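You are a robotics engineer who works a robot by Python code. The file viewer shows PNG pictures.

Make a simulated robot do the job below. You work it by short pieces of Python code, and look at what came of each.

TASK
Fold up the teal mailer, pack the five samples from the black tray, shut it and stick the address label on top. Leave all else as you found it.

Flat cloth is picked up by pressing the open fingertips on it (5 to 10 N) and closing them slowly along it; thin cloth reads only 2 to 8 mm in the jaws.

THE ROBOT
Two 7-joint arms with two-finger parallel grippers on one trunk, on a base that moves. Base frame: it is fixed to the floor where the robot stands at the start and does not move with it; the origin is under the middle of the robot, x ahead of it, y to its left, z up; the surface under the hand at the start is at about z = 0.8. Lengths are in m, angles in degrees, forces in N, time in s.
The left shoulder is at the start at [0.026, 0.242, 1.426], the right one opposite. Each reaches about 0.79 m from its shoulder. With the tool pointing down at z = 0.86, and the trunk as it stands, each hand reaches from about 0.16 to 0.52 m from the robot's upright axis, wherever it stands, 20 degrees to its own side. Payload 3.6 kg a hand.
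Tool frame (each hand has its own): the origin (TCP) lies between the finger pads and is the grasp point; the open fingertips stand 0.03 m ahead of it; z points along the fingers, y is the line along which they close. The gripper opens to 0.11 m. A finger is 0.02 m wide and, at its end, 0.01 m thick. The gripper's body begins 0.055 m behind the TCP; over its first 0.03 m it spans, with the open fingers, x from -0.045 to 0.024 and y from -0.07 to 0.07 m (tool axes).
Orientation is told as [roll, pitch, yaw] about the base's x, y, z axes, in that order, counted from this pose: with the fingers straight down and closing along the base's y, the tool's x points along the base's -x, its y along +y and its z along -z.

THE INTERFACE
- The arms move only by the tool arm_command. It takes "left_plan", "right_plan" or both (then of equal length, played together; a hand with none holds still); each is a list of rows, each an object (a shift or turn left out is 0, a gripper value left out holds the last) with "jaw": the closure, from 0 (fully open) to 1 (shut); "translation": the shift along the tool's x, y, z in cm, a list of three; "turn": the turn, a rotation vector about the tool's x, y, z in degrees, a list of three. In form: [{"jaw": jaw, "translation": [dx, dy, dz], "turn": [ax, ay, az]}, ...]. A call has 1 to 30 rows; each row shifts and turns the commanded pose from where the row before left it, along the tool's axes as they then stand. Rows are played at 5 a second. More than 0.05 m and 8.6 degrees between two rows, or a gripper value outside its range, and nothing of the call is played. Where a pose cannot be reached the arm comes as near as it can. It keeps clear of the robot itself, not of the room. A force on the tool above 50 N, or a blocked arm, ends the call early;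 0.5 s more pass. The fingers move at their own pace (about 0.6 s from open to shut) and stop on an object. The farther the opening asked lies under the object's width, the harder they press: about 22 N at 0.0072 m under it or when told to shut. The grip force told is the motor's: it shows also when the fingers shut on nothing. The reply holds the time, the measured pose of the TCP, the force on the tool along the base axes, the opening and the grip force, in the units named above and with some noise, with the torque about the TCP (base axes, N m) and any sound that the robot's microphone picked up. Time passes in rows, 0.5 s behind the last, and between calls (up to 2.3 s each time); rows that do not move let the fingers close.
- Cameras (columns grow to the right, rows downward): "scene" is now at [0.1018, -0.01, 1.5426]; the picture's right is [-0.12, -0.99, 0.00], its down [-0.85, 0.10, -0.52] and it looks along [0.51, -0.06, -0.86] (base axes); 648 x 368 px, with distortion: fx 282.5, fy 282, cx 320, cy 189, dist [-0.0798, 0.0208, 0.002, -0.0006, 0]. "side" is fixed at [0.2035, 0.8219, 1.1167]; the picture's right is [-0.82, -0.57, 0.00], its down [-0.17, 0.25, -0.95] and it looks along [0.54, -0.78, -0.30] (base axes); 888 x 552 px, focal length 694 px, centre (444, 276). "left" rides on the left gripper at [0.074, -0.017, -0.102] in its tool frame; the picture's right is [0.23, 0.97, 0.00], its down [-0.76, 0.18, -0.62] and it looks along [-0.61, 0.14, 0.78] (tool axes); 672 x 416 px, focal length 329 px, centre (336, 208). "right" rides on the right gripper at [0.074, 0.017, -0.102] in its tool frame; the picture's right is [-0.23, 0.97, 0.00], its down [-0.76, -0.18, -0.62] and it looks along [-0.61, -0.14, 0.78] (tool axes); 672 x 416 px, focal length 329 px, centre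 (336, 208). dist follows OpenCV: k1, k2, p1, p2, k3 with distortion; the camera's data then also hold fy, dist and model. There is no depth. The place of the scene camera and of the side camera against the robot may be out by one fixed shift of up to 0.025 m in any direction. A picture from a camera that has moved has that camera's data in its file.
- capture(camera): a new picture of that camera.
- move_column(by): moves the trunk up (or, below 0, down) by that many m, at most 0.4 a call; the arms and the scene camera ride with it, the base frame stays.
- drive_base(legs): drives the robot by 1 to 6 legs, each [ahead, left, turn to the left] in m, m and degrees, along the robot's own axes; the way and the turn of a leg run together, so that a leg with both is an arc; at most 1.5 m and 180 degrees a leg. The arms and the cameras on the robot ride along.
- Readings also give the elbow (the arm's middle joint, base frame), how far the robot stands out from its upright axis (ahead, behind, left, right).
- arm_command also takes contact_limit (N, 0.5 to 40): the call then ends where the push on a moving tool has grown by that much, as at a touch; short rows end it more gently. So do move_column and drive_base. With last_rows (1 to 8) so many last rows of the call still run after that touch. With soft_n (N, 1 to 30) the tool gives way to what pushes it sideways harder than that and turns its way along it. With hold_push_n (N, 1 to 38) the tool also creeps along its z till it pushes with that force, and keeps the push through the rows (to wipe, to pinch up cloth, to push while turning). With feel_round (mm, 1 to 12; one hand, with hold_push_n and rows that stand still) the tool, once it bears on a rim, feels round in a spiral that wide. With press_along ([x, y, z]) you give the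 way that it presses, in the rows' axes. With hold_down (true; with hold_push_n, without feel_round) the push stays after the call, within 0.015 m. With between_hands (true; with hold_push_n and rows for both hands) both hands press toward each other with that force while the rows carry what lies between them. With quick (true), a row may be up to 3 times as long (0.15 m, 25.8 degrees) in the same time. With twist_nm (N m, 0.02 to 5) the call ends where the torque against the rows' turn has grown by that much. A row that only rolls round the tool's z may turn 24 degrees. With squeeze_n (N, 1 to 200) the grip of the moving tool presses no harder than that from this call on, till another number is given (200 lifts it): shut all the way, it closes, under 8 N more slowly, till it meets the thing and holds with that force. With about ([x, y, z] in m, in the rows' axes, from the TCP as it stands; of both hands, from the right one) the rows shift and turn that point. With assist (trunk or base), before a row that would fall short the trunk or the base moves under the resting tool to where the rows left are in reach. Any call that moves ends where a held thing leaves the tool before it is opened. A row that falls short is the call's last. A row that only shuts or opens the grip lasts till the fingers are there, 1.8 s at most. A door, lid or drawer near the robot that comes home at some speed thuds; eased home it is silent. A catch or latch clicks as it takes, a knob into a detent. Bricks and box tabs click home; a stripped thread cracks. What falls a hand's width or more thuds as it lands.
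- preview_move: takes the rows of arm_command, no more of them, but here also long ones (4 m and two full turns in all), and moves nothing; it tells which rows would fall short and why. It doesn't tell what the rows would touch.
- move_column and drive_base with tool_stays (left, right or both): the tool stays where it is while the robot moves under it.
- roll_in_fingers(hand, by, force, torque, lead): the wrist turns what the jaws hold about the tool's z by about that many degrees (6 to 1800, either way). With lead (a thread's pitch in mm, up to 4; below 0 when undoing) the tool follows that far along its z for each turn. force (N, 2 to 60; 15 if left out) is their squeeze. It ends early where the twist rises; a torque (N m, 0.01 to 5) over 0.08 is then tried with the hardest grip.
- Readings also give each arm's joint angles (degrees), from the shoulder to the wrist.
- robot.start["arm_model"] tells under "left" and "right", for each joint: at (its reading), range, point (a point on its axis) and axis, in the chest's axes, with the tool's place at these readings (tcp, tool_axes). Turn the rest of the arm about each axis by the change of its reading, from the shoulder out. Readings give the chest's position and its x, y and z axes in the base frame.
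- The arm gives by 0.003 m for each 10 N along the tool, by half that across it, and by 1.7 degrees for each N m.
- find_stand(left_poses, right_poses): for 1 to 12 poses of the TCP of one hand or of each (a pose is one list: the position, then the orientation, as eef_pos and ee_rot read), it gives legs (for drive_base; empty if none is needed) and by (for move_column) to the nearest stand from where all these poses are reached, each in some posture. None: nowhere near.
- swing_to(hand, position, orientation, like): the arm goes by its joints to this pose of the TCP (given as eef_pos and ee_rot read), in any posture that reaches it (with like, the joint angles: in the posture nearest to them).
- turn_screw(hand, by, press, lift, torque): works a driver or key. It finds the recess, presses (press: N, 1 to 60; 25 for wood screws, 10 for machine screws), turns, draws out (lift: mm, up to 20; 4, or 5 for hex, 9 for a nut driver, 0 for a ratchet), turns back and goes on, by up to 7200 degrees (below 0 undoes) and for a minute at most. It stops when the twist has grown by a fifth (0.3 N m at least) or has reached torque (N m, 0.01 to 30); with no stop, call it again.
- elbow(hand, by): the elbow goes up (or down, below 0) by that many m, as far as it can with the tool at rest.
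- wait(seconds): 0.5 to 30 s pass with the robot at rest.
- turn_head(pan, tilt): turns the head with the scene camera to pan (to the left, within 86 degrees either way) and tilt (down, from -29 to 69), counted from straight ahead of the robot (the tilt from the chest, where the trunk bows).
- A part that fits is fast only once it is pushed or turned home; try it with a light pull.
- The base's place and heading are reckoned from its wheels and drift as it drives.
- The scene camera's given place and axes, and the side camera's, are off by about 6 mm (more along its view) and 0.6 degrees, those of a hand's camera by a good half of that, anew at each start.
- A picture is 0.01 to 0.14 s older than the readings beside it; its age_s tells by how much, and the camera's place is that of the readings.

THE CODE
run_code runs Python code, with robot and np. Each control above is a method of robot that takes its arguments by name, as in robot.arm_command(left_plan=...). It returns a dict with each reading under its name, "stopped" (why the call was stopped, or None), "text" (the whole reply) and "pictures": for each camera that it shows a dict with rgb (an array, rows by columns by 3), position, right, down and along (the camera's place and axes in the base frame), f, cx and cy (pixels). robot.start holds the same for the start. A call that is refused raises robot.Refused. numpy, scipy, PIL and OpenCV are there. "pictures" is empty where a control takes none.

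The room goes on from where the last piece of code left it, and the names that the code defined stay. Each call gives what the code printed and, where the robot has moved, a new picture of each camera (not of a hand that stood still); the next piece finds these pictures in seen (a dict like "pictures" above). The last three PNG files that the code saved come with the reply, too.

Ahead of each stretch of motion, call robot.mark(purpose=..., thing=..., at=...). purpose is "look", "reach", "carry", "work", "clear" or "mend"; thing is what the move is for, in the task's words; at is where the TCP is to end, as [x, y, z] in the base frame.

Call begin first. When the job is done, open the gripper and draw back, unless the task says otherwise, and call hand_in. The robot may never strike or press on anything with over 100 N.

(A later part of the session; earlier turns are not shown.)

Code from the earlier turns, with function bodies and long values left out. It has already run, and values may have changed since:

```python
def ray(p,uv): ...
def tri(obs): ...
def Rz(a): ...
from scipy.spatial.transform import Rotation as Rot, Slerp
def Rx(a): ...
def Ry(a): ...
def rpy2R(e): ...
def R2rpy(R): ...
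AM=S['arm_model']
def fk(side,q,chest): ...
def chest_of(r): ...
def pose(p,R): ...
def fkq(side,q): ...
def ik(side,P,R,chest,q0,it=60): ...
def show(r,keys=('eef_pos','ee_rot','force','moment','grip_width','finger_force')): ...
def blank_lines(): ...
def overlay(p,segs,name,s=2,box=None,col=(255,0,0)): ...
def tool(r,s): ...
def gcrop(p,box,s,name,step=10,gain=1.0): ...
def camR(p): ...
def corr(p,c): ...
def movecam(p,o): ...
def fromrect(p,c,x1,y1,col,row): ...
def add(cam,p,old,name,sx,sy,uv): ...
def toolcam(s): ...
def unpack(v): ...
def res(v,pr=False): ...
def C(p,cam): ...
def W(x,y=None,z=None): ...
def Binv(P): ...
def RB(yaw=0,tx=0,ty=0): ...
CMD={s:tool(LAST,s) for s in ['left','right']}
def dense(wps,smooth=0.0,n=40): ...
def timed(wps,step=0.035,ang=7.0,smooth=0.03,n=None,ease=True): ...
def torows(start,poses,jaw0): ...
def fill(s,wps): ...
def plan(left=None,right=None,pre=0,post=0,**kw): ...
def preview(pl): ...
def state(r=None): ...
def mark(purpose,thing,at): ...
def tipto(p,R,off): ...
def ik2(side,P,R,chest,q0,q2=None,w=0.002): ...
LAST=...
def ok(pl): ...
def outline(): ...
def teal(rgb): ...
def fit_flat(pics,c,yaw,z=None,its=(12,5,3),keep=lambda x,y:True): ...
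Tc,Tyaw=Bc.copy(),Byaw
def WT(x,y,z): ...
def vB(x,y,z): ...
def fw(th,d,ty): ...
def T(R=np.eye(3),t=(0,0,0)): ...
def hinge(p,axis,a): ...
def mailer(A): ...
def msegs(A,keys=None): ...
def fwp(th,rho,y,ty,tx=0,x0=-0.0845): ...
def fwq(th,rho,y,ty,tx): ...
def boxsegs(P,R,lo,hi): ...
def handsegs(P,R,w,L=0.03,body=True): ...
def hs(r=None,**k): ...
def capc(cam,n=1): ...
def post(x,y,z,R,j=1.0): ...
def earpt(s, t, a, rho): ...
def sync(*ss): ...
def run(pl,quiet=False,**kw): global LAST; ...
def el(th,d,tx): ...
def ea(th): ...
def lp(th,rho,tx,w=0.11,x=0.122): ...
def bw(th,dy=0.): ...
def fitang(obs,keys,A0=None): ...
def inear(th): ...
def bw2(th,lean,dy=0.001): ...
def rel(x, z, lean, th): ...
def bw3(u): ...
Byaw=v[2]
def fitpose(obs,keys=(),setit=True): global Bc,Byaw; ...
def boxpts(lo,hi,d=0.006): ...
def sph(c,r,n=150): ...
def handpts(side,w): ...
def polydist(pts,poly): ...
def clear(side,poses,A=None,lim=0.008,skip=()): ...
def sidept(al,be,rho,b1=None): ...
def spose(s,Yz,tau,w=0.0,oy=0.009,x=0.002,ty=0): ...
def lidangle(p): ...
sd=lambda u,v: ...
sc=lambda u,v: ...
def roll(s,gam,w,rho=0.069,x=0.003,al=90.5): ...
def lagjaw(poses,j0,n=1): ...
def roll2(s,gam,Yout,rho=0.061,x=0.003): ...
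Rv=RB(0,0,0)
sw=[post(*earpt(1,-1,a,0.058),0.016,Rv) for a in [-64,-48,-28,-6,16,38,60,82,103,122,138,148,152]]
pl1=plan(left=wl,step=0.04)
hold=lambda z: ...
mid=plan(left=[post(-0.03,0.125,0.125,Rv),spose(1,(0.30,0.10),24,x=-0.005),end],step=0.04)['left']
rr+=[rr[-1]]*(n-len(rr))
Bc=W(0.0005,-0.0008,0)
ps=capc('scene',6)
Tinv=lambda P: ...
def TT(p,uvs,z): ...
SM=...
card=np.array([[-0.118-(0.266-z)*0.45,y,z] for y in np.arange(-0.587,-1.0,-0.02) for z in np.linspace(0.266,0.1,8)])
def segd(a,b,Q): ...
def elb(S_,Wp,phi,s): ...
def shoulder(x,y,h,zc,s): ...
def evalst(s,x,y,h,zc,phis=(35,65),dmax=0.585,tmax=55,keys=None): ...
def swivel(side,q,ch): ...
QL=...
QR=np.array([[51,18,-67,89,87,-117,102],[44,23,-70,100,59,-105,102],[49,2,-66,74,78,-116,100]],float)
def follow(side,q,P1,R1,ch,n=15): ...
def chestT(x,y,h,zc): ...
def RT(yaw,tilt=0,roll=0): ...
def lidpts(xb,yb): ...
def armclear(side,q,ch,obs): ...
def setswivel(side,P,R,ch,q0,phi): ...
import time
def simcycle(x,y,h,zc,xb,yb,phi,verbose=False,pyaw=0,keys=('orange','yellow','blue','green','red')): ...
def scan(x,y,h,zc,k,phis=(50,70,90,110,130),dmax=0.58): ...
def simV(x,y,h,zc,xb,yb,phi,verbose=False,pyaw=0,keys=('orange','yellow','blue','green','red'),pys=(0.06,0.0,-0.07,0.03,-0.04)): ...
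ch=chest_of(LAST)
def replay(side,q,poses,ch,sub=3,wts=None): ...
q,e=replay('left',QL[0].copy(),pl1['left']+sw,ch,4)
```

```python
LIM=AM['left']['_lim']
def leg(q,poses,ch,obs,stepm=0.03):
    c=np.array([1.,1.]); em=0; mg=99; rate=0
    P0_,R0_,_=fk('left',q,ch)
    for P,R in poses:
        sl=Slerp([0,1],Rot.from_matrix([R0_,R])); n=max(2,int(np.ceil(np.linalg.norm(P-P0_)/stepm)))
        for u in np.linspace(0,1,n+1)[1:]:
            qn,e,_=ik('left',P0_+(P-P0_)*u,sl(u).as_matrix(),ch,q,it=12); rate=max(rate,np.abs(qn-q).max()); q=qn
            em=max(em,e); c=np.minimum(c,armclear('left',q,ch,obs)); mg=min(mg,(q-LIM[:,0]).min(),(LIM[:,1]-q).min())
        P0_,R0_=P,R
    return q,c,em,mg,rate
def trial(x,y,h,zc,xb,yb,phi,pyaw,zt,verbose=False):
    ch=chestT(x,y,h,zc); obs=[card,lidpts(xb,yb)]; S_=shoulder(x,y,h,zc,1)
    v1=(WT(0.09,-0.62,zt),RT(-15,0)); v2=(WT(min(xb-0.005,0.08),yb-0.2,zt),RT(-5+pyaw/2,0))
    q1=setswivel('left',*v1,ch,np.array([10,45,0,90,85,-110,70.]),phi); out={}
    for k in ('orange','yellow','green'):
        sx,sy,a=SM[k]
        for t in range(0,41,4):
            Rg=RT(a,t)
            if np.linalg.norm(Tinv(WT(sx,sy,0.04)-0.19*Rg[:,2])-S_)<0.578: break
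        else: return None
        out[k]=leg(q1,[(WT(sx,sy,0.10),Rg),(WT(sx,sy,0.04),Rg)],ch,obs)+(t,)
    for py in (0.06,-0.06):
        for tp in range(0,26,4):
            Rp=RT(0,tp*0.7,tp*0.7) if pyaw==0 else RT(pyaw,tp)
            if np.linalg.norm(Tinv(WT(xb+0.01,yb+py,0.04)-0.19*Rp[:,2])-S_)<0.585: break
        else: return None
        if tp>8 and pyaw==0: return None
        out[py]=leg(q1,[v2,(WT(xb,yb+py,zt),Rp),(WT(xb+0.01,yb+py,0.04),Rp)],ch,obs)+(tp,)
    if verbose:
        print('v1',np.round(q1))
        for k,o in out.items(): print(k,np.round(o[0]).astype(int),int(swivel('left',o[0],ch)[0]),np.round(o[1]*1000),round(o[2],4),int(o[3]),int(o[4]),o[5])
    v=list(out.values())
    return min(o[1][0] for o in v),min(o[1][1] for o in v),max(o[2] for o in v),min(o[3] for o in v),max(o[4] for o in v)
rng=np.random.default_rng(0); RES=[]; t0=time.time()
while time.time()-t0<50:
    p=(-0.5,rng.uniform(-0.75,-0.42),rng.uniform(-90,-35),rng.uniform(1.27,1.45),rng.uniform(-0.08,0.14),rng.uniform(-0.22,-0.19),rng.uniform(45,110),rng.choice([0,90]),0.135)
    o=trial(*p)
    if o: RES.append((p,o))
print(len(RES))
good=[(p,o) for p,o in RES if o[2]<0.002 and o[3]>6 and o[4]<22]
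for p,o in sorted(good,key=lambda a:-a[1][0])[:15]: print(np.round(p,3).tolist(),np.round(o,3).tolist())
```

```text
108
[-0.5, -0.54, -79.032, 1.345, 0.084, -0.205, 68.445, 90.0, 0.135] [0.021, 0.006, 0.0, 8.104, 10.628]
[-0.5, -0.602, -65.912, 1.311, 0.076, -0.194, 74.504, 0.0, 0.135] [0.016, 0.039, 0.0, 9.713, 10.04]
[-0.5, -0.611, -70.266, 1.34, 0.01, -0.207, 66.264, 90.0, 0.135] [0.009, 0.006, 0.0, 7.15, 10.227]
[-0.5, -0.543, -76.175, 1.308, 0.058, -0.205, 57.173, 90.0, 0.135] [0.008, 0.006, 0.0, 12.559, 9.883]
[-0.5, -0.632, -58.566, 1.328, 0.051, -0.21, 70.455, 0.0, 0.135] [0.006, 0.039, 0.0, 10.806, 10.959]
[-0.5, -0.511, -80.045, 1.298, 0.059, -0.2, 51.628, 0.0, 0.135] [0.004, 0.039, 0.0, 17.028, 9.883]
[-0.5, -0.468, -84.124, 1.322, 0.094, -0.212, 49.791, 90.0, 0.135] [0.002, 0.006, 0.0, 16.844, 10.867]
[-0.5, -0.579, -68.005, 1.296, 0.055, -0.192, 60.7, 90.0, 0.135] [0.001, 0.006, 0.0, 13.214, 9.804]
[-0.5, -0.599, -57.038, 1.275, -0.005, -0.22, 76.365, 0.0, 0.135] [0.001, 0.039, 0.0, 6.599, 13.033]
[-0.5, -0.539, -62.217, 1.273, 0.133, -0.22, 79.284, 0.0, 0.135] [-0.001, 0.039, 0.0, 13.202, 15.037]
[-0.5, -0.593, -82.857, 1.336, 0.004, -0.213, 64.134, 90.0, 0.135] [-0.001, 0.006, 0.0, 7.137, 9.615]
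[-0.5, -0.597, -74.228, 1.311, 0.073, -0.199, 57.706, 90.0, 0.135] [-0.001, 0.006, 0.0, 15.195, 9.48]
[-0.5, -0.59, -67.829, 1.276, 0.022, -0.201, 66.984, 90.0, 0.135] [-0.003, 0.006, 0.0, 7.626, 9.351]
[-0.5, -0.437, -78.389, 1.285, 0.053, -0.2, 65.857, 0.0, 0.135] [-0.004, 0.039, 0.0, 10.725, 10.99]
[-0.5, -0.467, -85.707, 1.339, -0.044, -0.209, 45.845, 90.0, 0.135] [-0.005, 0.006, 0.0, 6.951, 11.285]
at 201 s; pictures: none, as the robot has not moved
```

```python
def trial2(v,verbose=False,x=-0.5,xb=0.02,yb=-0.195,zt=0.135):
    y,h,zc,phi,to,ty_=v
    ch=chestT(x,y,h,zc); obs=[card,lidpts(xb,yb)]; S_=shoulder(x,y,h,zc,1)
    v1=(WT(0.09,-0.62,zt),RT(-15,0)); v2=(WT(xb-0.005,yb-0.2,zt),RT(-5,0))
    q1=setswivel('left',*v1,ch,np.array([-10,45,20,90,85,-110,70.]),phi); out={}
    for k,t in (('orange',to),('yellow',ty_)):
        sx,sy,a=SM[k]; Rg=RT(a,t)
        out[k]=leg(q1,[(WT(sx,sy,0.10),Rg),(WT(sx,sy,0.04),Rg)],ch,obs,0.04)
    for py in (0.065,-0.065):
        Rp=RT(0,0,0)
        out[py]=leg(q1,[v2,(WT(xb,yb+py,zt),Rp),(WT(xb+0.01,yb+py,0.04),Rp)],ch,obs,0.04)
    if verbose:
        print('v1',np.round(q1))
        for k,o in out.items(): print(k,np.round(o[0]).astype(int),np.round(swivel('left',o[0],ch),2),np.round(o[1]*1000),round(o[2],4),int(o[3]),int(o[4]))
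    vv=list(out.values()); el=min(o[0][3] for o in vv)
    return min(o[1][0] for o in vv)-5*max(0,max(o[2] for o in vv)-0.0005)-0.003*max(0,7-min(o[3] for o in vv))-0.002*max(0,max(o[4] for o in vv)-20)-0.002*max(0,35-el)
best=np.array([-0.58,-68,1.32,75,-8,8.]); fb=trial2(best); sig=np.array([0.03,5,0.015,5,5,5]); t0=time.time(); n=0
while time.time()-t0<55:
    c=best+sig*rng.normal(size=6)*rng.choice([1,0.4]); f=trial2(c); n+=1
    if f>fb: best,fb=c,f
print(n,np.round(best,3),fb); trial2(best,True)
```

```text
516 [ -0.621 -66.529   1.298  72.679   3.869 -13.713] 0.029233767088342626
v1 [ -35.   51.   35.  110.   94. -109.   82.]
orange [   4   46  -11   94   72 -101  100] [60.66  0.45] [ 30. 122.] 0.0 34 10
yellow [  46   34  -24   37   83 -106   65] [47.6   0.59] [ 31. 120.] 0.0002 34 14
0.065 [-47  31  80  36  85 -85 -13] [67.73  0.59] [84. 39.] 0.0002 6 12
-0.065 [-47  16  70  79  82 -93  21] [69.83  0.5 ] [84. 39.] 0.0001 6 7
at 201 s; pictures: none, as the robot has not moved
```

```python
Pl,Rl=CMD['left']; pb=Binv(Pl); print(pb, Tinv(Bc), Byaw)
dx=0.02-Tinv(Bc)[0]
ll=[(W(pb[0],pb[1],z),Rl,1.0) for z in (0.036,0.039,0.0415,0.0425,0.0425,0.0425)]
ll+=[(W(pb[0]+dx*f,pb[1],0.0425),Rl,1.0) for f in (0.06,0.22,0.45,0.68,0.87,0.97,1.0)]
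pr_=Binv(CMD['right'][0])
stow=WT(-0.5515+0.27,-0.0142-0.20,0.14)
rr=plan(right=[(W(pr_[0],pr_[1]-0.002,0.055),Rv,0.0),(W(pr_[0]-0.01,pr_[1]-0.004,0.145),Rv,0.1),(stow,RT(0),0.7)],step=0.035)['right']
print(len(ll),len(rr))
for p in rr: print(np.round(Binv(p[0])*1000),round(p[2],2))
n=max(len(ll),len(rr)); ll=[ll[0]]*(n-len(ll))+ll; rr+=[rr[-1]]*(n-len(rr))
q,e=replay('right',np.array(LAST['right_joint angles']),rr,chest_of(LAST)); print(np.round(q),e,np.round([Tinv(p) for p in fk('right',q,chest_of(LAST))[2]],2)[3])
pl={'left':ll,'right':rr}
if ok(pl):
    mark('carry','teal mailer: slide it toward the tray',ll[-1][0])
    r=run(pl,squeeze_n=200); Bc=W(dx,0,0); state()
```

```text
[0.     0.1258 0.033 ] [-0.11    0.0781  0.    ] 11.444903766364048
13 12
[ -6. -78.  46.] 0.0
[ -8. -79.  81.] 0.03
[-12. -80. 116.] 0.07
[-23. -91. 144.] 0.13
[ -44. -119.  144.] 0.21
[ -64. -147.  143.] 0.29
[ -85. -175.  143.] 0.37
[-106. -204.  142.] 0.45
[-127. -232.  141.] 0.53
[-148. -260.  141.] 0.61
[-164. -282.  140.] 0.67
[-171. -292.  140.] 0.7
[  39.   52.  -60.  142.  103. -129.  124.] 0.0004878649960268802 [-0.37 -0.49  0.28]
13 rows: every row is in reach
t 204.1 stopped: None chest [0.0522, 0.0526, 1.2498]
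 left  B=[130.3 125.1  42.6] rpy=[  0.  -19.5  -0.3] F=[0.2 1.  1.4] M=[-0.12  0.23 -0.09] w=0.0089 g=22.3 err=[ 0.3 -0.7  0.1] q=[ 51  28 -58  75  63 -84  63]
 right B=[-170.1 -290.7  140.8] rpy=[-0.6  0.6  0.2] F=[-0.8  0.8  0. ] M=[0.02 0.03 0.01] w=0.0331 g=0.1 err=[1.3 1.6 0.8] q=[  40   52  -62  142  103 -130  125]
  > left joints allow a turn about the tool's z of: [240.0, -150.0]
  > right joints allow a turn about the tool's z of: [50.0, -310.0]
t 204.1 stopped: None chest [0.0522, 0.0526, 1.2498]
 left  B=[  0.3 125.1  42.6] rpy=[  0.  -19.5  -0.3] F=[0.2 1.  1.4] M=[-0.12  0.23 -0.09] w=0.0089 g=22.3 err=[ 0.3 -0.7  0.1] q=[ 51  28 -58  75  63 -84  63]
 right B=[-300.2 -290.7  140.8] rpy=[-0.6  0.6  0.2] F=[-0.8  0.8  0. ] M=[0.02 0.03 0.01] w=0.0331 g=0.1 err=[1.3 1.6 0.8] q=[  40   52  -62  142  103 -130  125]
  > left joints allow a turn about the tool's z of: [240.0, -150.0]
  > right joints allow a turn about the tool's z of: [50.0, -310.0]
at 204 s; pictures: scene, right, left, side
```

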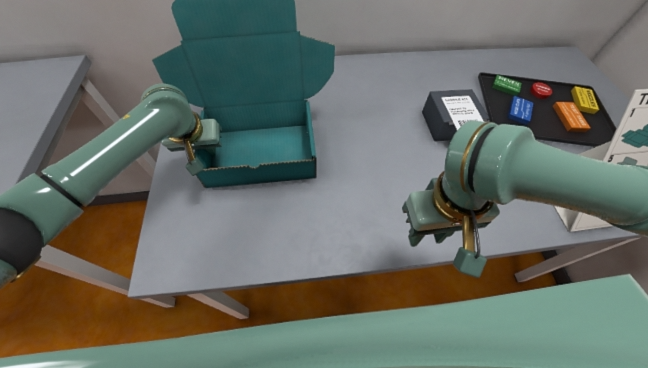

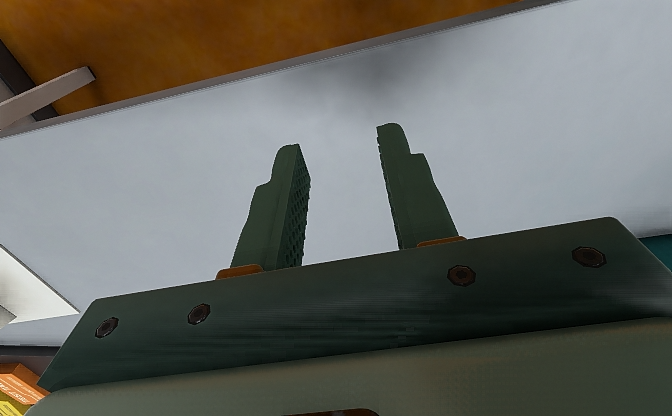

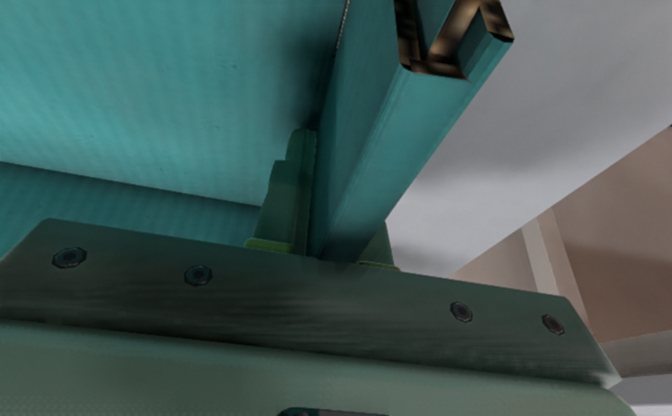

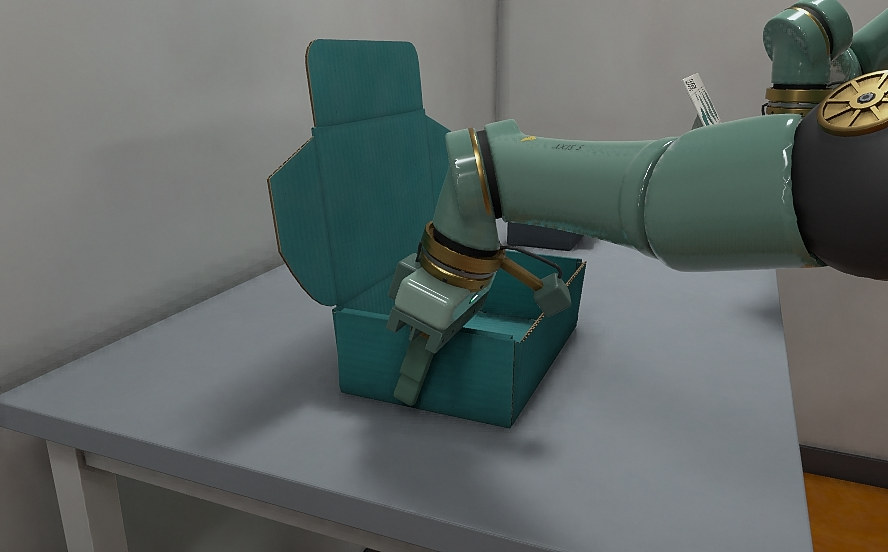

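```python
PS1=capc('scene',4)
print('card front base',np.round(TT(PS1,[(568,232),(612,226)],0.002),3))
Pl0=tool(LAST,'left')[0]
mark('carry','teal mailer: slide it toward the tray',Pl0+Rz(11.9)@np.array([0,-0.268,0]))
r=robot.drive_base(legs=[[0,-0.268,0]]); LAST=r; sync(); 
Bc=Bc+np.r_[(tool(LAST,'left')[0]-Pl0)[:2],0]; state(); print(r['robot x, y, heading'],r['stands out'],Tinv(Bc))
```

```text
card front base [[-0.269 -0.59   0.002]
 [-0.268 -0.704  0.002]]
t 206.4 stopped: None chest [0.1096, -0.2135, 1.2508]
 left  B=[  0.3 125.1  41.6] rpy=[  0.  -19.3   0.4] F=[-0.3  0.3  1.1] M=[-0.12  0.31 -0.05] w=0.0089 g=21.8 err=[0. 0. 0.] q=[ 51  28 -58  75  63 -84  63]
 right B=[-297.8 -292.6  140.6] rpy=[-0.6  0.7  0.5] F=[-0.1  0.8 -0.4] M=[ 0.02 -0.   -0.02] w=0.0331 g=0.1 err=[0. 0. 0.] q=[  40   52  -62  142  103 -130  125]
[0.0734, -0.2188, 12.4] [0.597, 0.303, 0.448, 0.542] [ 0.0224 -0.1904  0.    ]
at 206 s; pictures: scene, right, left, side
```

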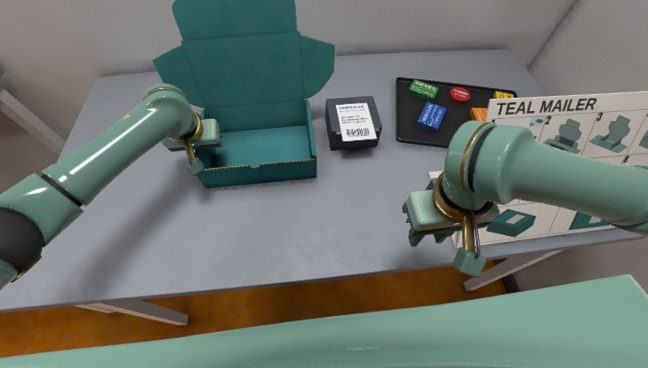

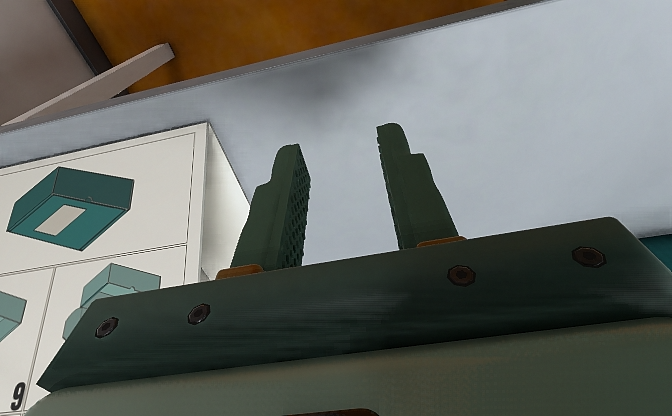

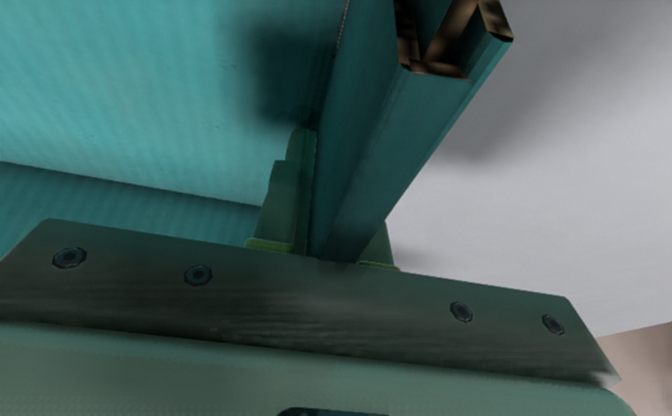

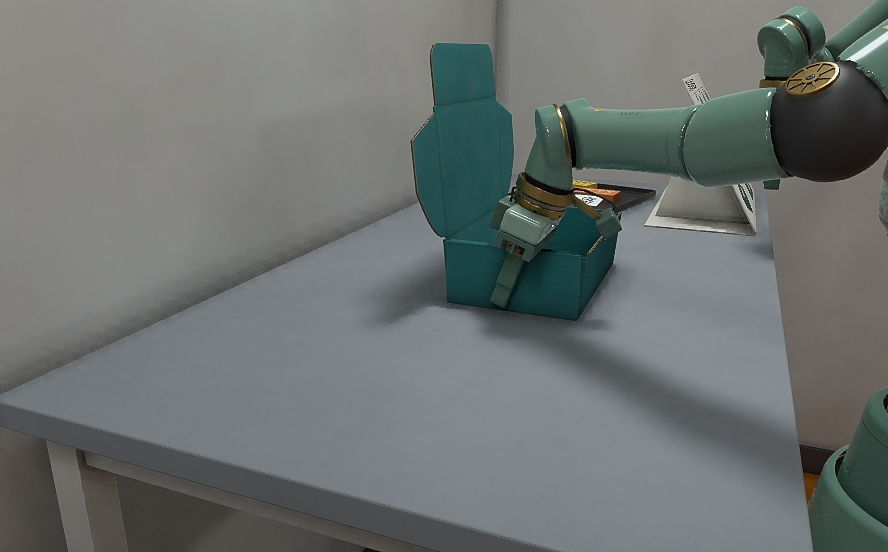

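```python
PS2=capc('scene',6); pd=capc('side',2); pr=capc('right',2)
gcrop(PS2,(315,65,525,165),7,'a.png',step=10,gain=1.1)
def ony(p,uv,y):
    d=Rz(Tyaw).T@ray(p,uv); o=Tinv(p['position']); return o+d*(y-o[1])/d[1]
for uv in [(810,500),(830,455),(870,400),(880,215),(882,170)]:
    print(uv,np.round(ony(pd,uv,-0.18),3),np.round(ony(pd,uv,-0.28),3))
gcrop(pd,(688,100,888,552),2,'c.png',step=20)
gcrop(pr,(0,100,260,416),4,'b.png',step=20)
```

```text
(810, 500) [-0.363 -0.18  -0.249] [-0.38  -0.28  -0.311]
(830, 455) [-0.376 -0.18  -0.178] [-0.394 -0.28  -0.232]
(870, 400) [-0.406 -0.18  -0.093] [-0.428 -0.28  -0.138]
(880, 215) [-0.378 -0.18   0.136] [-0.396 -0.28   0.116]
(882, 170) [-0.372 -0.18   0.186] [-0.389 -0.28   0.172]
at 206 s; pictures: a.png, c.png, b.png
```

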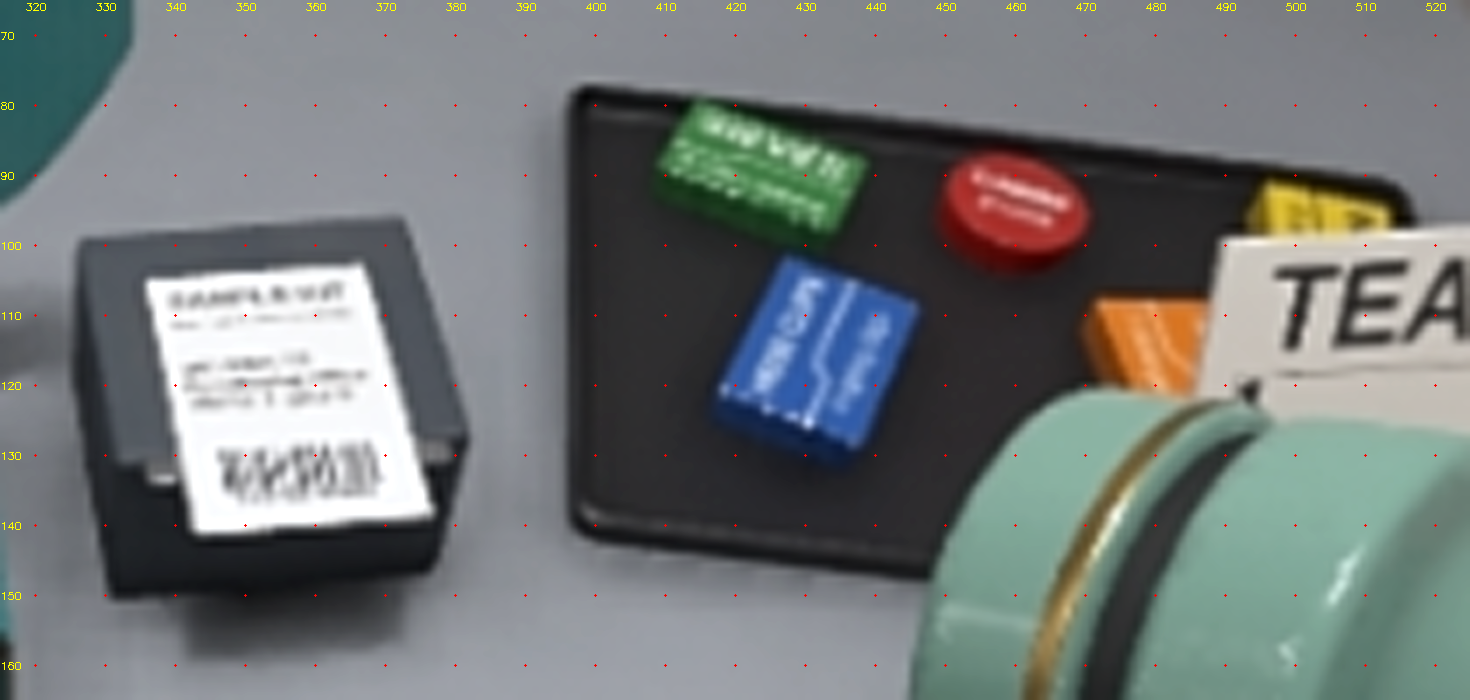

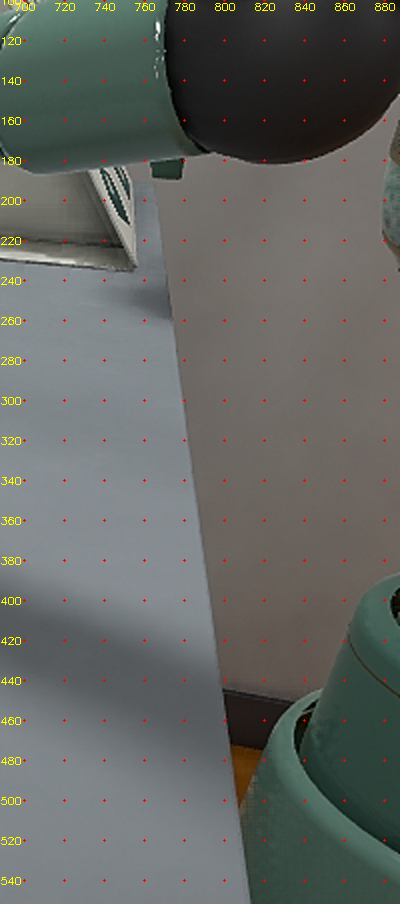

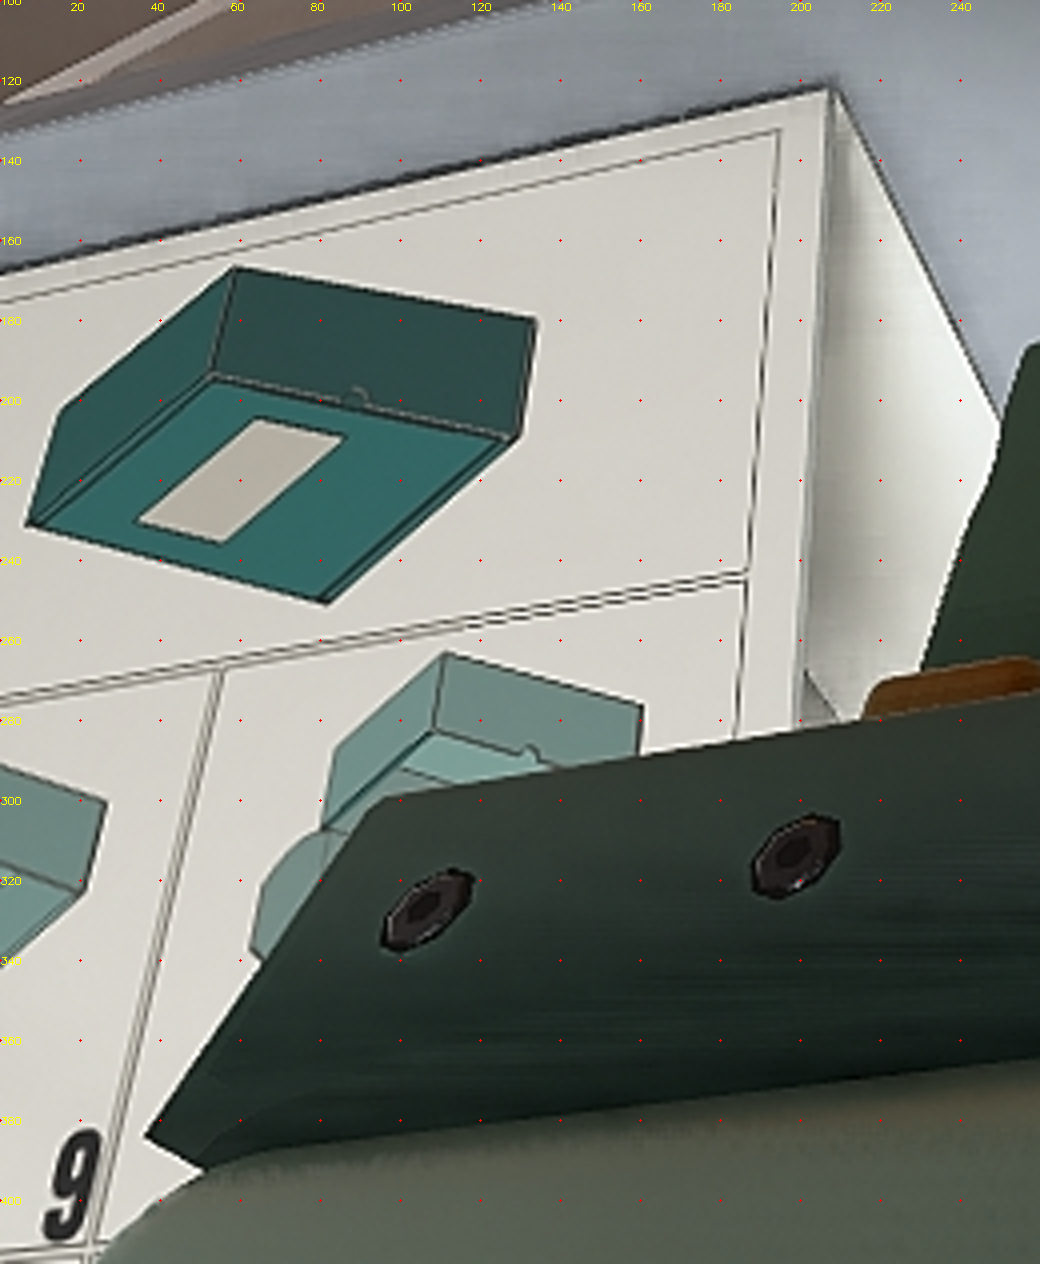

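```python
PS0=ps   # first stand
def tr(a,b):
    X,e=tri([(PS0,a),(PS2,b)]); return np.round(Tinv(X),4),np.round(np.ravel(e),1)
print('disp',tr((433,140.5),(330.5,150)),tr((475.5,137),(376.5,146)))
print('disp top',tr((429.3,91),(326,98.8)),tr((471.7,89),(372.3,95.6)))
print('label',[tr(a,b) for a,b in zip([(440.7,96.5),(468.7,95),(487,128.3),(456.3,131)],[(335.2,104.3),(366.2,102.2),(376.6,138),(342.3,140.8)])])
print('green',[tr(a,b) for a,b in zip([(496,74),(521,81.5)],[(413.5,78.8),(438.3,86.7)])])
print('blue',[tr(a,b) for a,b in zip([(513,95),(532.7,101.7),(529.3,120.3),(509.3,113.5)],[(426.7,101),(446,108.3),(437.3,128.6),(416.8,120.8)])])
print('orange',tr((555,101),(471,107.2)),'yellow',tr((573.5,85),(495.8,90.3)))
```

```text
disp (array([ 0.0125, -0.3635,  0.0056]), array([-0. , -0.4,  0. ,  0.4])) (array([ 0.0091, -0.4784,  0.0109]), array([-0. , -0.4,  0. ,  0.4]))
disp top (array([ 0.115 , -0.363 ,  0.0798]), array([ 0. , -0.2,  0. ,  0.2])) (array([ 0.1123, -0.4781,  0.0819]), array([ 0. , -0.4,  0. ,  0.4]))
label [(array([ 0.0869, -0.3818,  0.0852]), array([ 0. , -0.4,  0. ,  0.4])), (array([ 0.0867, -0.4571,  0.0853]), array([ 0. , -0.4,  0. ,  0.4])), (array([-0.0231, -0.4597,  0.0803]), array([-0. , -0.4,  0. ,  0.4])), (array([-0.0228, -0.3829,  0.0789]), array([-0. , -0.6,  0. ,  0.6]))]
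green [(array([ 0.231 , -0.6338,  0.031 ]), array([ 0. , -0.3, -0. ,  0.3])), (array([ 0.1886, -0.6941,  0.0336]), array([ 0. , -0.2, -0. ,  0.3]))]
blue [(array([ 0.1398, -0.6456,  0.0273]), array([ 0. , -0.3, -0. ,  0.3])), (array([ 0.1051, -0.6881,  0.0303]), array([ 0. , -0.2, -0. ,  0.2])), (array([ 0.0377, -0.6409,  0.0283]), array([ 0. , -0.1,  0. ,  0.1])), (array([ 0.0663, -0.5942,  0.0301]), array([ 0. , -0.4,  0. ,  0.4]))]
orange (array([ 0.1042, -0.7607,  0.0296]), array([ 0. , -0.3, -0. ,  0.3])) yellow (array([ 0.1689, -0.8668,  0.0278]), array([ 0. , -0.2, -0. ,  0.2]))
at 206 s; pictures: none, as the robot has not moved
```

```python
card=np.array([[-0.118-(0.266-z)*0.568,y,z] for y in np.arange(-0.587,-1.0,-0.02) for z in np.linspace(0.266,0.06,10)])
def robT(r=None):
    x,y,h=(r or LAST)['robot x, y, heading']; p=Tinv([x,y,0.797]); return np.array([p[0],p[1],h-Tyaw])
r0=robT(); print(r0)
goal=np.array([-0.50,-0.62,-66.5]); ZC=1.30
xb,yb=Tinv(Bc)[:2]; obs=[card,lidpts(xb,yb)]
def stay(q,P,R,stands,zc):
    c=np.array([1.,1.]); em=0; mg=99
    for a,b in zip(stands,stands[1:]):
        for u in np.linspace(0,1,16)[1:]:
            ch=chestT(*(a+(b-a)*u),zc); q,e,_=ik('left',P,R,ch,q,it=12); em=max(em,e); c=np.minimum(c,armclear('left',q,ch,obs)); mg=min(mg,(q-LIM[:,0]).min(),(LIM[:,1]-q).min())
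    return q,c,em,mg
qn=np.array(LAST['left_joint angles']); ch0=chest_of(LAST)
for wait in [(-0.02,-0.15,0.11),(-0.03,-0.25,0.11),(-0.05,-0.30,0.11),(-0.02,-0.2,0.16)]:
  q,c,em,mg,_=leg(qn,[(W(-0.01,0.125,0.14),RB(0,0,-10)),(WT(wait[0],wait[1],wait[2]+0.03),RT(0))],ch0,obs)
  Pw=WT(wait[0],wait[1],wait[2]+0.08)
  for name,st in [('rot first',[r0,np.r_[r0[:2],goal[2]],goal]),('half',[r0,np.r_[r0[:2],-30],np.r_[goal[:2],-30],goal]),('trans first',[r0,np.r_[goal[:2],r0[2]],goal])]:
    q2,c2,em2,mg2=stay(q,Pw,RT(0),st,ZC); ch=chestT(*goal,ZC)
    q3,c3,em3,mg3,rate=leg(q2,[(WT(0.015,-0.39,0.145),RT(-5)),(WT(0.09,-0.62,0.145),RT(-15))],ch,obs)
    print(wait,name,round(em,3),np.round(q2).astype(int),np.round(c2*1000),round(em2,3),int(mg2),'-> v1',np.round(q3).astype(int),int(swivel('left',q3,ch)[0]),int(mg3),int(rate))
```

```text
[-0.5487 -0.2845  0.95  ]
(-0.02, -0.15, 0.11) rot first 0.0 [  68  145 -140   81  154  -45  -23] [213. 103.] 0.0 2 -> v1 [-39 129 -36 110 160  -9  17] 176 3 10
(-0.02, -0.15, 0.11) half 0.0 [  68  145 -140   81  154  -45  -23] [213. 103.] 0.0 2 -> v1 [-39 129 -36 110 159  -9  18] 176 3 10
(-0.02, -0.15, 0.11) trans first 0.0 [  66  143 -142   81  159  -43  -27] [213. 103.] 0.0 3 -> v1 [-40 130 -36 110 162  -9  15] 177 2 10
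(-0.03, -0.25, 0.11) rot first 0.0 [  57  145 -133  106  136  -29   -4] [213. 113.] 0.0 2 -> v1 [-37 127 -36 110 142 -10  34] 173 5 10
(-0.03, -0.25, 0.11) half 0.0 [  57  145 -133  106  136  -29   -4] [213. 113.] 0.0 2 -> v1 [-37 127 -36 110 142 -10  34] 173 5 10
(-0.03, -0.25, 0.11) trans first 0.0 [  57  145 -133  106  136  -29   -4] [213. 113.] 0.0 2 -> v1 [-37 127 -36 110 142 -10  34] 173 5 10
(-0.05, -0.3, 0.11) rot first 0.0 [  26  128 -130  118   51   15   75] [213. 133.] 0.0 6 -> v1 [-52 142 -39 110  63  18 109] -163 5 10
(-0.05, -0.3, 0.11) half 0.0 [  52  145 -131  118  117  -22   15] [213. 133.] 0.0 2 -> v1 [  0 108 -50 110 102 -40  74] 141 8 13
(-0.05, -0.3, 0.11) trans first 0.0 [  51  145 -131  118  118  -21   14] [213. 133.] 0.0 2 -> v1 [-28 120 -37 110 116 -19  60] 162 8 13
(-0.02, -0.2, 0.16) rot first 0.0 [  49  145 -133   97  162  -38  -25] [213. 110.] 0.002 2 -> v1 [-40 130 -36 110 162  -9  15] 177 2 10
(-0.02, -0.2, 0.16) half 0.0 [  49  145 -133   97  162  -38  -25] [213. 110.] 0.002 2 -> v1 [-40 130 -36 110 162  -9  15] 177 2 10
(-0.02, -0.2, 0.16) trans first 0.0 [  49  145 -133   97  162  -38  -25] [213. 110.] 0.002 2 -> v1 [-40 130 -36 110 162  -9  15] 177 2 10
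at 206 s; pictures: none, as the robot has not moved
```

```python
for wait in [(-0.02,-0.20,0.11),(-0.03,-0.27,0.11)]:
  q,c,em,mg,_=leg(qn,[(W(-0.01,0.125,0.14),RB(0,0,-10)),(WT(wait[0],wait[1],wait[2]+0.03),RT(0))],ch0,obs)
  Pw0=WT(wait[0],wait[1],wait[2]+0.03); Pw=Pw0+[0,0,0.05]; print(wait,np.round(q),np.round(swivel('left',q,ch0),2),np.round(Tinv(fk('left',q,ch0)[2][3]),3))
  for phi in (40,30,20,10):
    q=setswivel('left',Pw0,RT(0),ch0,q,phi)
    q2,c2,em2,mg2=stay(q,Pw,RT(0),[r0,np.r_[r0[:2],goal[2]],goal],ZC); ch=chestT(*goal,ZC)
    q3,c3,em3,mg3,rate=leg(q2,[(WT(0.015,-0.39,0.145),RT(-5)),(WT(0.09,-0.62,0.145),RT(-15))],ch,obs)
    print('  ',phi,np.round(q).astype(int),'elbow',np.round(Tinv(fk('left',q,ch0)[2][3]),3),np.round(q2).astype(int),np.round(c2*1000),round(em2,3),int(mg2),'-> v1',np.round(q3).astype(int),int(swivel('left',q3,ch)[0]),int(mg3),int(rate))
```

```text
(-0.02, -0.2, 0.11) [  66.   13.  -63.   74.   98. -121.   92.] [57.97  0.52] [-0.222  0.006  0.306]
   40 [  57    7  -47   74   91 -135   93] elbow [-0.24  -0.022  0.27 ] [ -59    9   90   94  104 -118   28] [205. 104.] 0.0 5 -> v1 [ -29   46   36  110   96 -119   84] 63 7 4
   30 [  53    3  -38   74   87 -142   93] elbow [-0.251 -0.042  0.255] [ -44   11  103   94  102 -140   33] [183. 104.] 0.0 14 -> v1 [ -16   33   41  110   97 -142   87] 43 21 4
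   20 [  50   -2  -30   74   81 -148   92] elbow [-0.261 -0.065  0.244] [ -32   15  112   94  104 -162   40] [155. 104.] 0.0 2 -> v1 [  -9   26   44  110   99 -157   90] 30 2 4
   10 [  47   -7  -22   74   74 -152   89] elbow [-0.271 -0.09   0.237] [ -32   15  112   94  104 -162   40] [155. 104.] 0.0 2 -> v1 [  -9   26   44  110   99 -157   90] 30 2 4
(-0.03, -0.27, 0.11) [  67.    3.  -65.   68.   96. -120.   96.] [55.94  0.53] [-0.216 -0.049  0.309]
   40 [  59   -1  -52   68   88 -131   96] elbow [-0.234 -0.07   0.281] [ -61    5   84  110  104 -116   41] [207. 114.] 0.0 4 -> v1 [ -30   47   36  110   96 -118   84] 65 6 4
   30 [  56   -5  -43   68   83 -137   95] elbow [-0.245 -0.087  0.267] [ -47    5   93  110  107 -137   46] [192. 114.] 0.0 11 -> v1 [ -18   35   40  110   96 -138   87] 46 20 4
   20 [  52   -9  -35   68   76 -142   94] elbow [-0.257 -0.106  0.257] [ -35    6  102  110  115 -162   57] [167. 114.] 0.0 2 -> v1 [  -7   25   45  110   99 -159   91] 29 2 4
   10 [  49  -13  -27   68   69 -146   90] elbow [-0.269 -0.127  0.251] [ -35    6  102  110  115 -162   57] [167. 114.] 0.0 2 -> v1 [  -7   25   45  110   99 -159   91] 29 2 4
at 206 s; pictures: none, as the robot has not moved
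```

```python
for wait,mx in [((0.02,-0.27,0.15),-0.53),((0.03,-0.30,0.15),-0.52)]:
  q,c,em,mg,_=leg(qn,[(W(-0.01,0.125,0.14),RB(0,0,-10)),(WT(*wait),RT(-10,5))],ch0,obs)
  print(wait,np.round(q),np.round(swivel('left',q,ch0),2),np.round(c*1000),em)
  m=np.array([mx,goal[1],r0[2]]); cs=[]
  for u in np.linspace(0,1,8): cs.append(armclear('left',q,chestT(*(r0+(m-r0)*u),ZC),obs)+armclear('right',np.array(LAST['right_joint angles']),chestT(*(r0+(m-r0)*u),ZC),[card]))
  print(np.round(np.min(cs,0)*1000))
  Pw,Rw,_=fk('left',q,chestT(*m,ZC)); print(Tinv(Pw),R2rpy(Rz(-Tyaw)@Rw))
  for phi in (None,45,40):
    if phi: q=setswivel('left',Pw,Rw,chestT(*m,ZC),q,phi)
    q2,c2,em2,mg2=stay(q,Pw,Rw,[m,np.r_[m[:2],goal[2]],goal],ZC); ch=chestT(*goal,ZC)
    q3,c3,em3,mg3,rate=leg(q2,[(WT(0.09,-0.62,0.145),RT(-15))],ch,obs)
    print('  ',phi,np.round(q2).astype(int),np.round(c2*1000),round(em2,3),int(mg2),'-> v1',np.round(q3).astype(int),int(swivel('left',q3,ch)[0]),int(mg3),int(rate))
```

```text
(0.02, -0.27, 0.15) [  70.   -1.  -62.   56.   87. -112.   74.] [54.12  0.56] [268.  72.] 3.527535356808561e-05
[47. 80. 93.]
[ 0.0352 -0.601   0.2116] [ 0.268  -6.3084 -9.8284]
   None [ 28 119 -70 133  84 -47 100] [ 47. 155.] 0.0 11 -> v1 [ 25 104 -67 110 100 -50  76] 131 18 8
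   45 [ 13 123 -62 133  81 -37 102] [ 47. 153.] 0.0 11 -> v1 [  6 106 -53 110 101 -43  74] 138 18 9
   40 [ -49   46   51  133  100 -119  102] [ 47. 153.] 0.0 11 -> v1 [ -34   51   36  110   95 -112   84] 71 18 7
(0.03, -0.3, 0.15) [  73.   -8.  -62.   43.   84. -107.   69.] [53.39  0.58] [245.  61.] 0.0001063813895183138
[61. 70. 84.]
[ 0.0553 -0.6309  0.2119] [ 0.2684 -6.3176 -9.8284]
   None [ 25 115 -62 128  91 -52  99] [ 65. 149.] 0.0 16 -> v1 [ 23 104 -66 110 100 -49  76] 132 21 7
   45 [  9 119 -52 128  89 -41  99] [ 65. 146.] 0.0 16 -> v1 [  5 107 -53 110 101 -42  74] 139 21 8
   40 [ -42   53   46  128  101 -119  105] [ 65. 146.] 0.0 16 -> v1 [ -33   50   36  110   95 -113   84] 69 21 7
at 206 s; pictures: none, as the robot has not moved
```

```python
Pw=WT(0.028,-0.295,0.15); Rw=RT(-10,5)
pl=plan(left=[(W(-0.003,0.125,0.056),RB(0,0,-19),0.78),(W(-0.012,0.125,0.145),RB(0,0,-12),0.78),(Pw,Rw,0.2)],step=0.04)
clear('left',pl['left'][2:])
q,e=replay('left',qn.copy(),pl['left'],ch0); print(np.round(q),e)
if ok(pl):
    mark('reach','samples on the black tray',WT(0.055,-0.63,0.21))
    r=run(pl)
    r=robot.move_column(by=0.05); LAST=r; sync(); state()
    q=np.array(LAST['left_joint angles']); ch=chest_of(LAST); print(swivel('left',q,ch))
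    P,R,pts=fk('left',q,ch)
    for phi in (42,38,34): print(phi,fk('left',setswivel('left',P,R,ch,q,phi),ch)[2][3]-pts[3])
```

```text
[  72.   -7.  -62.   46.   84. -108.   70.] 0.00013292634117088758
10 rows: every row is in reach
t 209.3 stopped: None chest [0.1098, -0.2136, 1.2508]
 left  B=[   7.4 -108.   152.6] rpy=[ -0.2  -4.8 -10. ] F=[ 0.4  0.7 -0.1] M=[ 0.01 -0.06  0.  ] w=0.0882 g=0.2 err=[ 1.8 -3.3  2.6] q=[  72   -8  -62   45   84 -109   69]
 right B=[-297.5 -293.5  141.6] rpy=[-0.6  0.7  0.5] F=[ 0.2 -0.5 -0.5] M=[-0.02 -0.01 -0.04] w=0.0331 g=0.2 err=[ 0.3 -0.9  1. ] q=[  41   52  -62  142  103 -130  125]
  > left joints allow a turn about the tool's z of: [240.0, -100.0]
t 210.5 stopped: None chest [0.0998, -0.2163, 1.3009]
 left  B=[   5.2 -105.5  201.1] rpy=[ -0.3  -4.4 -10.1] F=[-0.3 -0.8 -0.4] M=[0.   0.01 0.01] w=0.0882 g=0.0 err=[0. 0. 0.] q=[  66  -15  -38   38   63 -113   61]
 right B=[-296.1 -292.2  189.5] rpy=[-0.6  0.7  0.5] F=[0.1 0.4 0.7] M=[0.   0.02 0.01] w=0.0331 g=0.0 err=[0. 0. 0.] q=[  62   55  -86  140   97 -109  120]
(np.float64(27.306156757783647), np.float64(0.5864543687317149))
42 [0.0054 0.0139 0.01  ]
38 [0.0039 0.0104 0.0069]
34 [0.0024 0.0067 0.0041]
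at 211 s; pictures: scene, right, left, side
```

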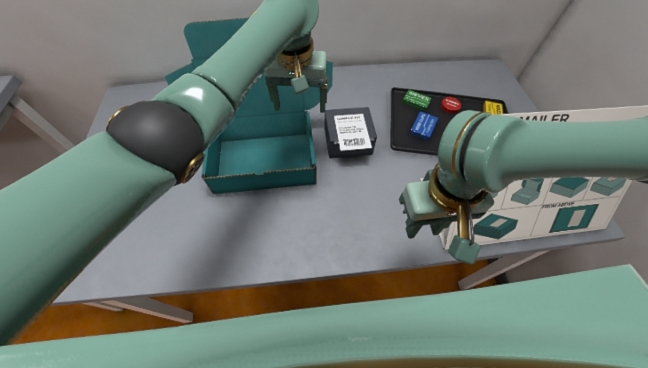

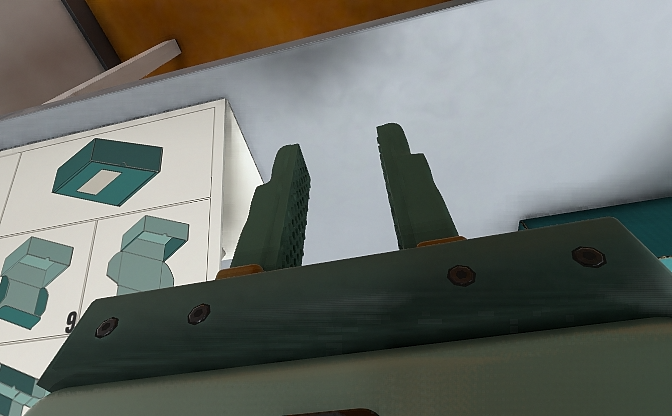

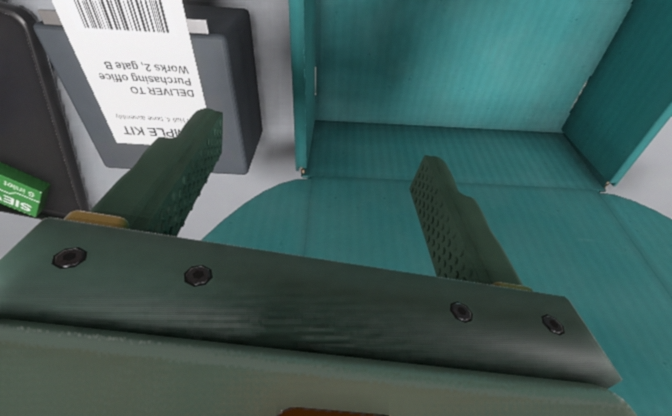

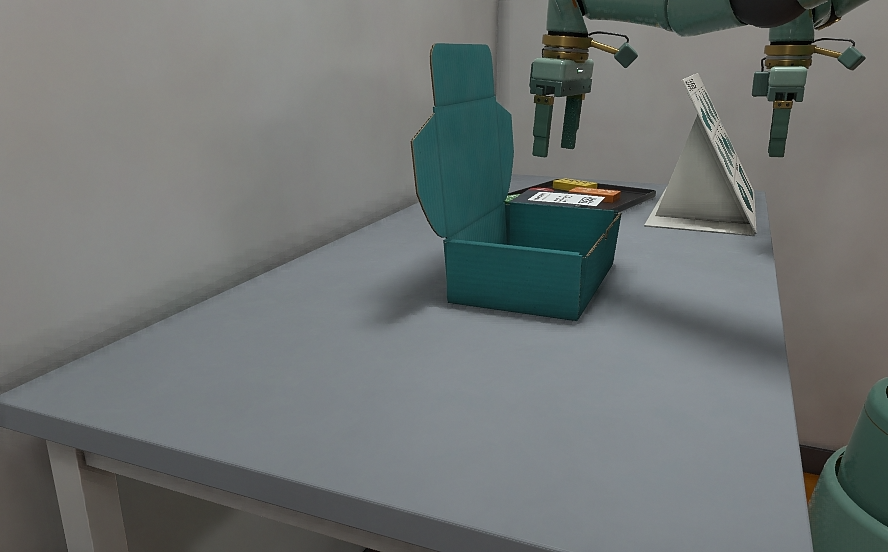

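```python
PL_lab=capc('left',4); PS3=capc('scene',4); PD3=capc('side',3)
ql=np.array(LAST['left_joint angles']); qr=np.array(LAST['right_joint angles'])
m=np.array([-0.525,goal[1],r0[2]]); cs=[]
for u in np.linspace(0,1,10):
    ch=chestT(*(r0+(m-r0)*u),ZC); cs.append(armclear('left',ql,ch,obs)+armclear('right',qr,ch,[card]))
print(np.round(np.min(cs,0)*1000))
cs=[armclear('right',qr,chestT(m[0],m[1],h,ZC),[card]) for h in np.linspace(1,-66,10)]; print(np.round(np.ravel(cs)*1000))
print(np.round([Tinv(p) for p in fk('right',qr,chestT(*goal,ZC))[2]],2))
d=Rz(-r0[2])@np.r_[m[:2]-r0[:2],0]; print(d)
if np.min(cs)>0.03:
    mark('reach','samples on the black tray',WT(0.055,-0.63,0.2))
    r=robot.drive_base(legs=[[float(d[0]),float(d[1]),0]]); LAST=r; sync(); state(); print(robT(),Tinv(CMD['left'][0]))
```

```text
[55. 66. 82.]
[ 82. 100. 123. 148. 177. 208. 241. 275. 310. 345.]
[[-0.64 -0.73  0.5 ]
 [-0.7  -0.76  0.5 ]
 [-0.76 -0.83  0.47]
 [-0.85 -1.01  0.39]
 [-0.76 -1.01  0.38]
 [-0.57 -0.95  0.38]
 [-0.57 -0.95  0.32]]
[ 0.0181 -0.3358  0.    ]
t 213.5 stopped: None chest [0.1895, -0.5459, 1.3006]
 left  B=[  30.2 -446.4  202.4] rpy=[ -0.3  -4.6 -10.1] F=[ 0.2  0.3 -0.4] M=[ 0.04 -0.01 -0.01] w=0.0882 g=0.0 err=[0. 0. 0.] q=[  66  -15  -38   38   63 -113   61]
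 right B=[-275.5 -632.9  191.5] rpy=[-0.6  0.7  0.4] F=[-0.5  0.3  0.4] M=[ 0.03 -0.03 -0.03] w=0.0331 g=0.0 err=[0. 0. 0.] q=[  62   55  -86  140   97 -110  120]
[-0.5248 -0.6261  0.45  ] [ 0.0525 -0.6368  0.2024]
at 213 s; pictures: scene, right, left, side
```

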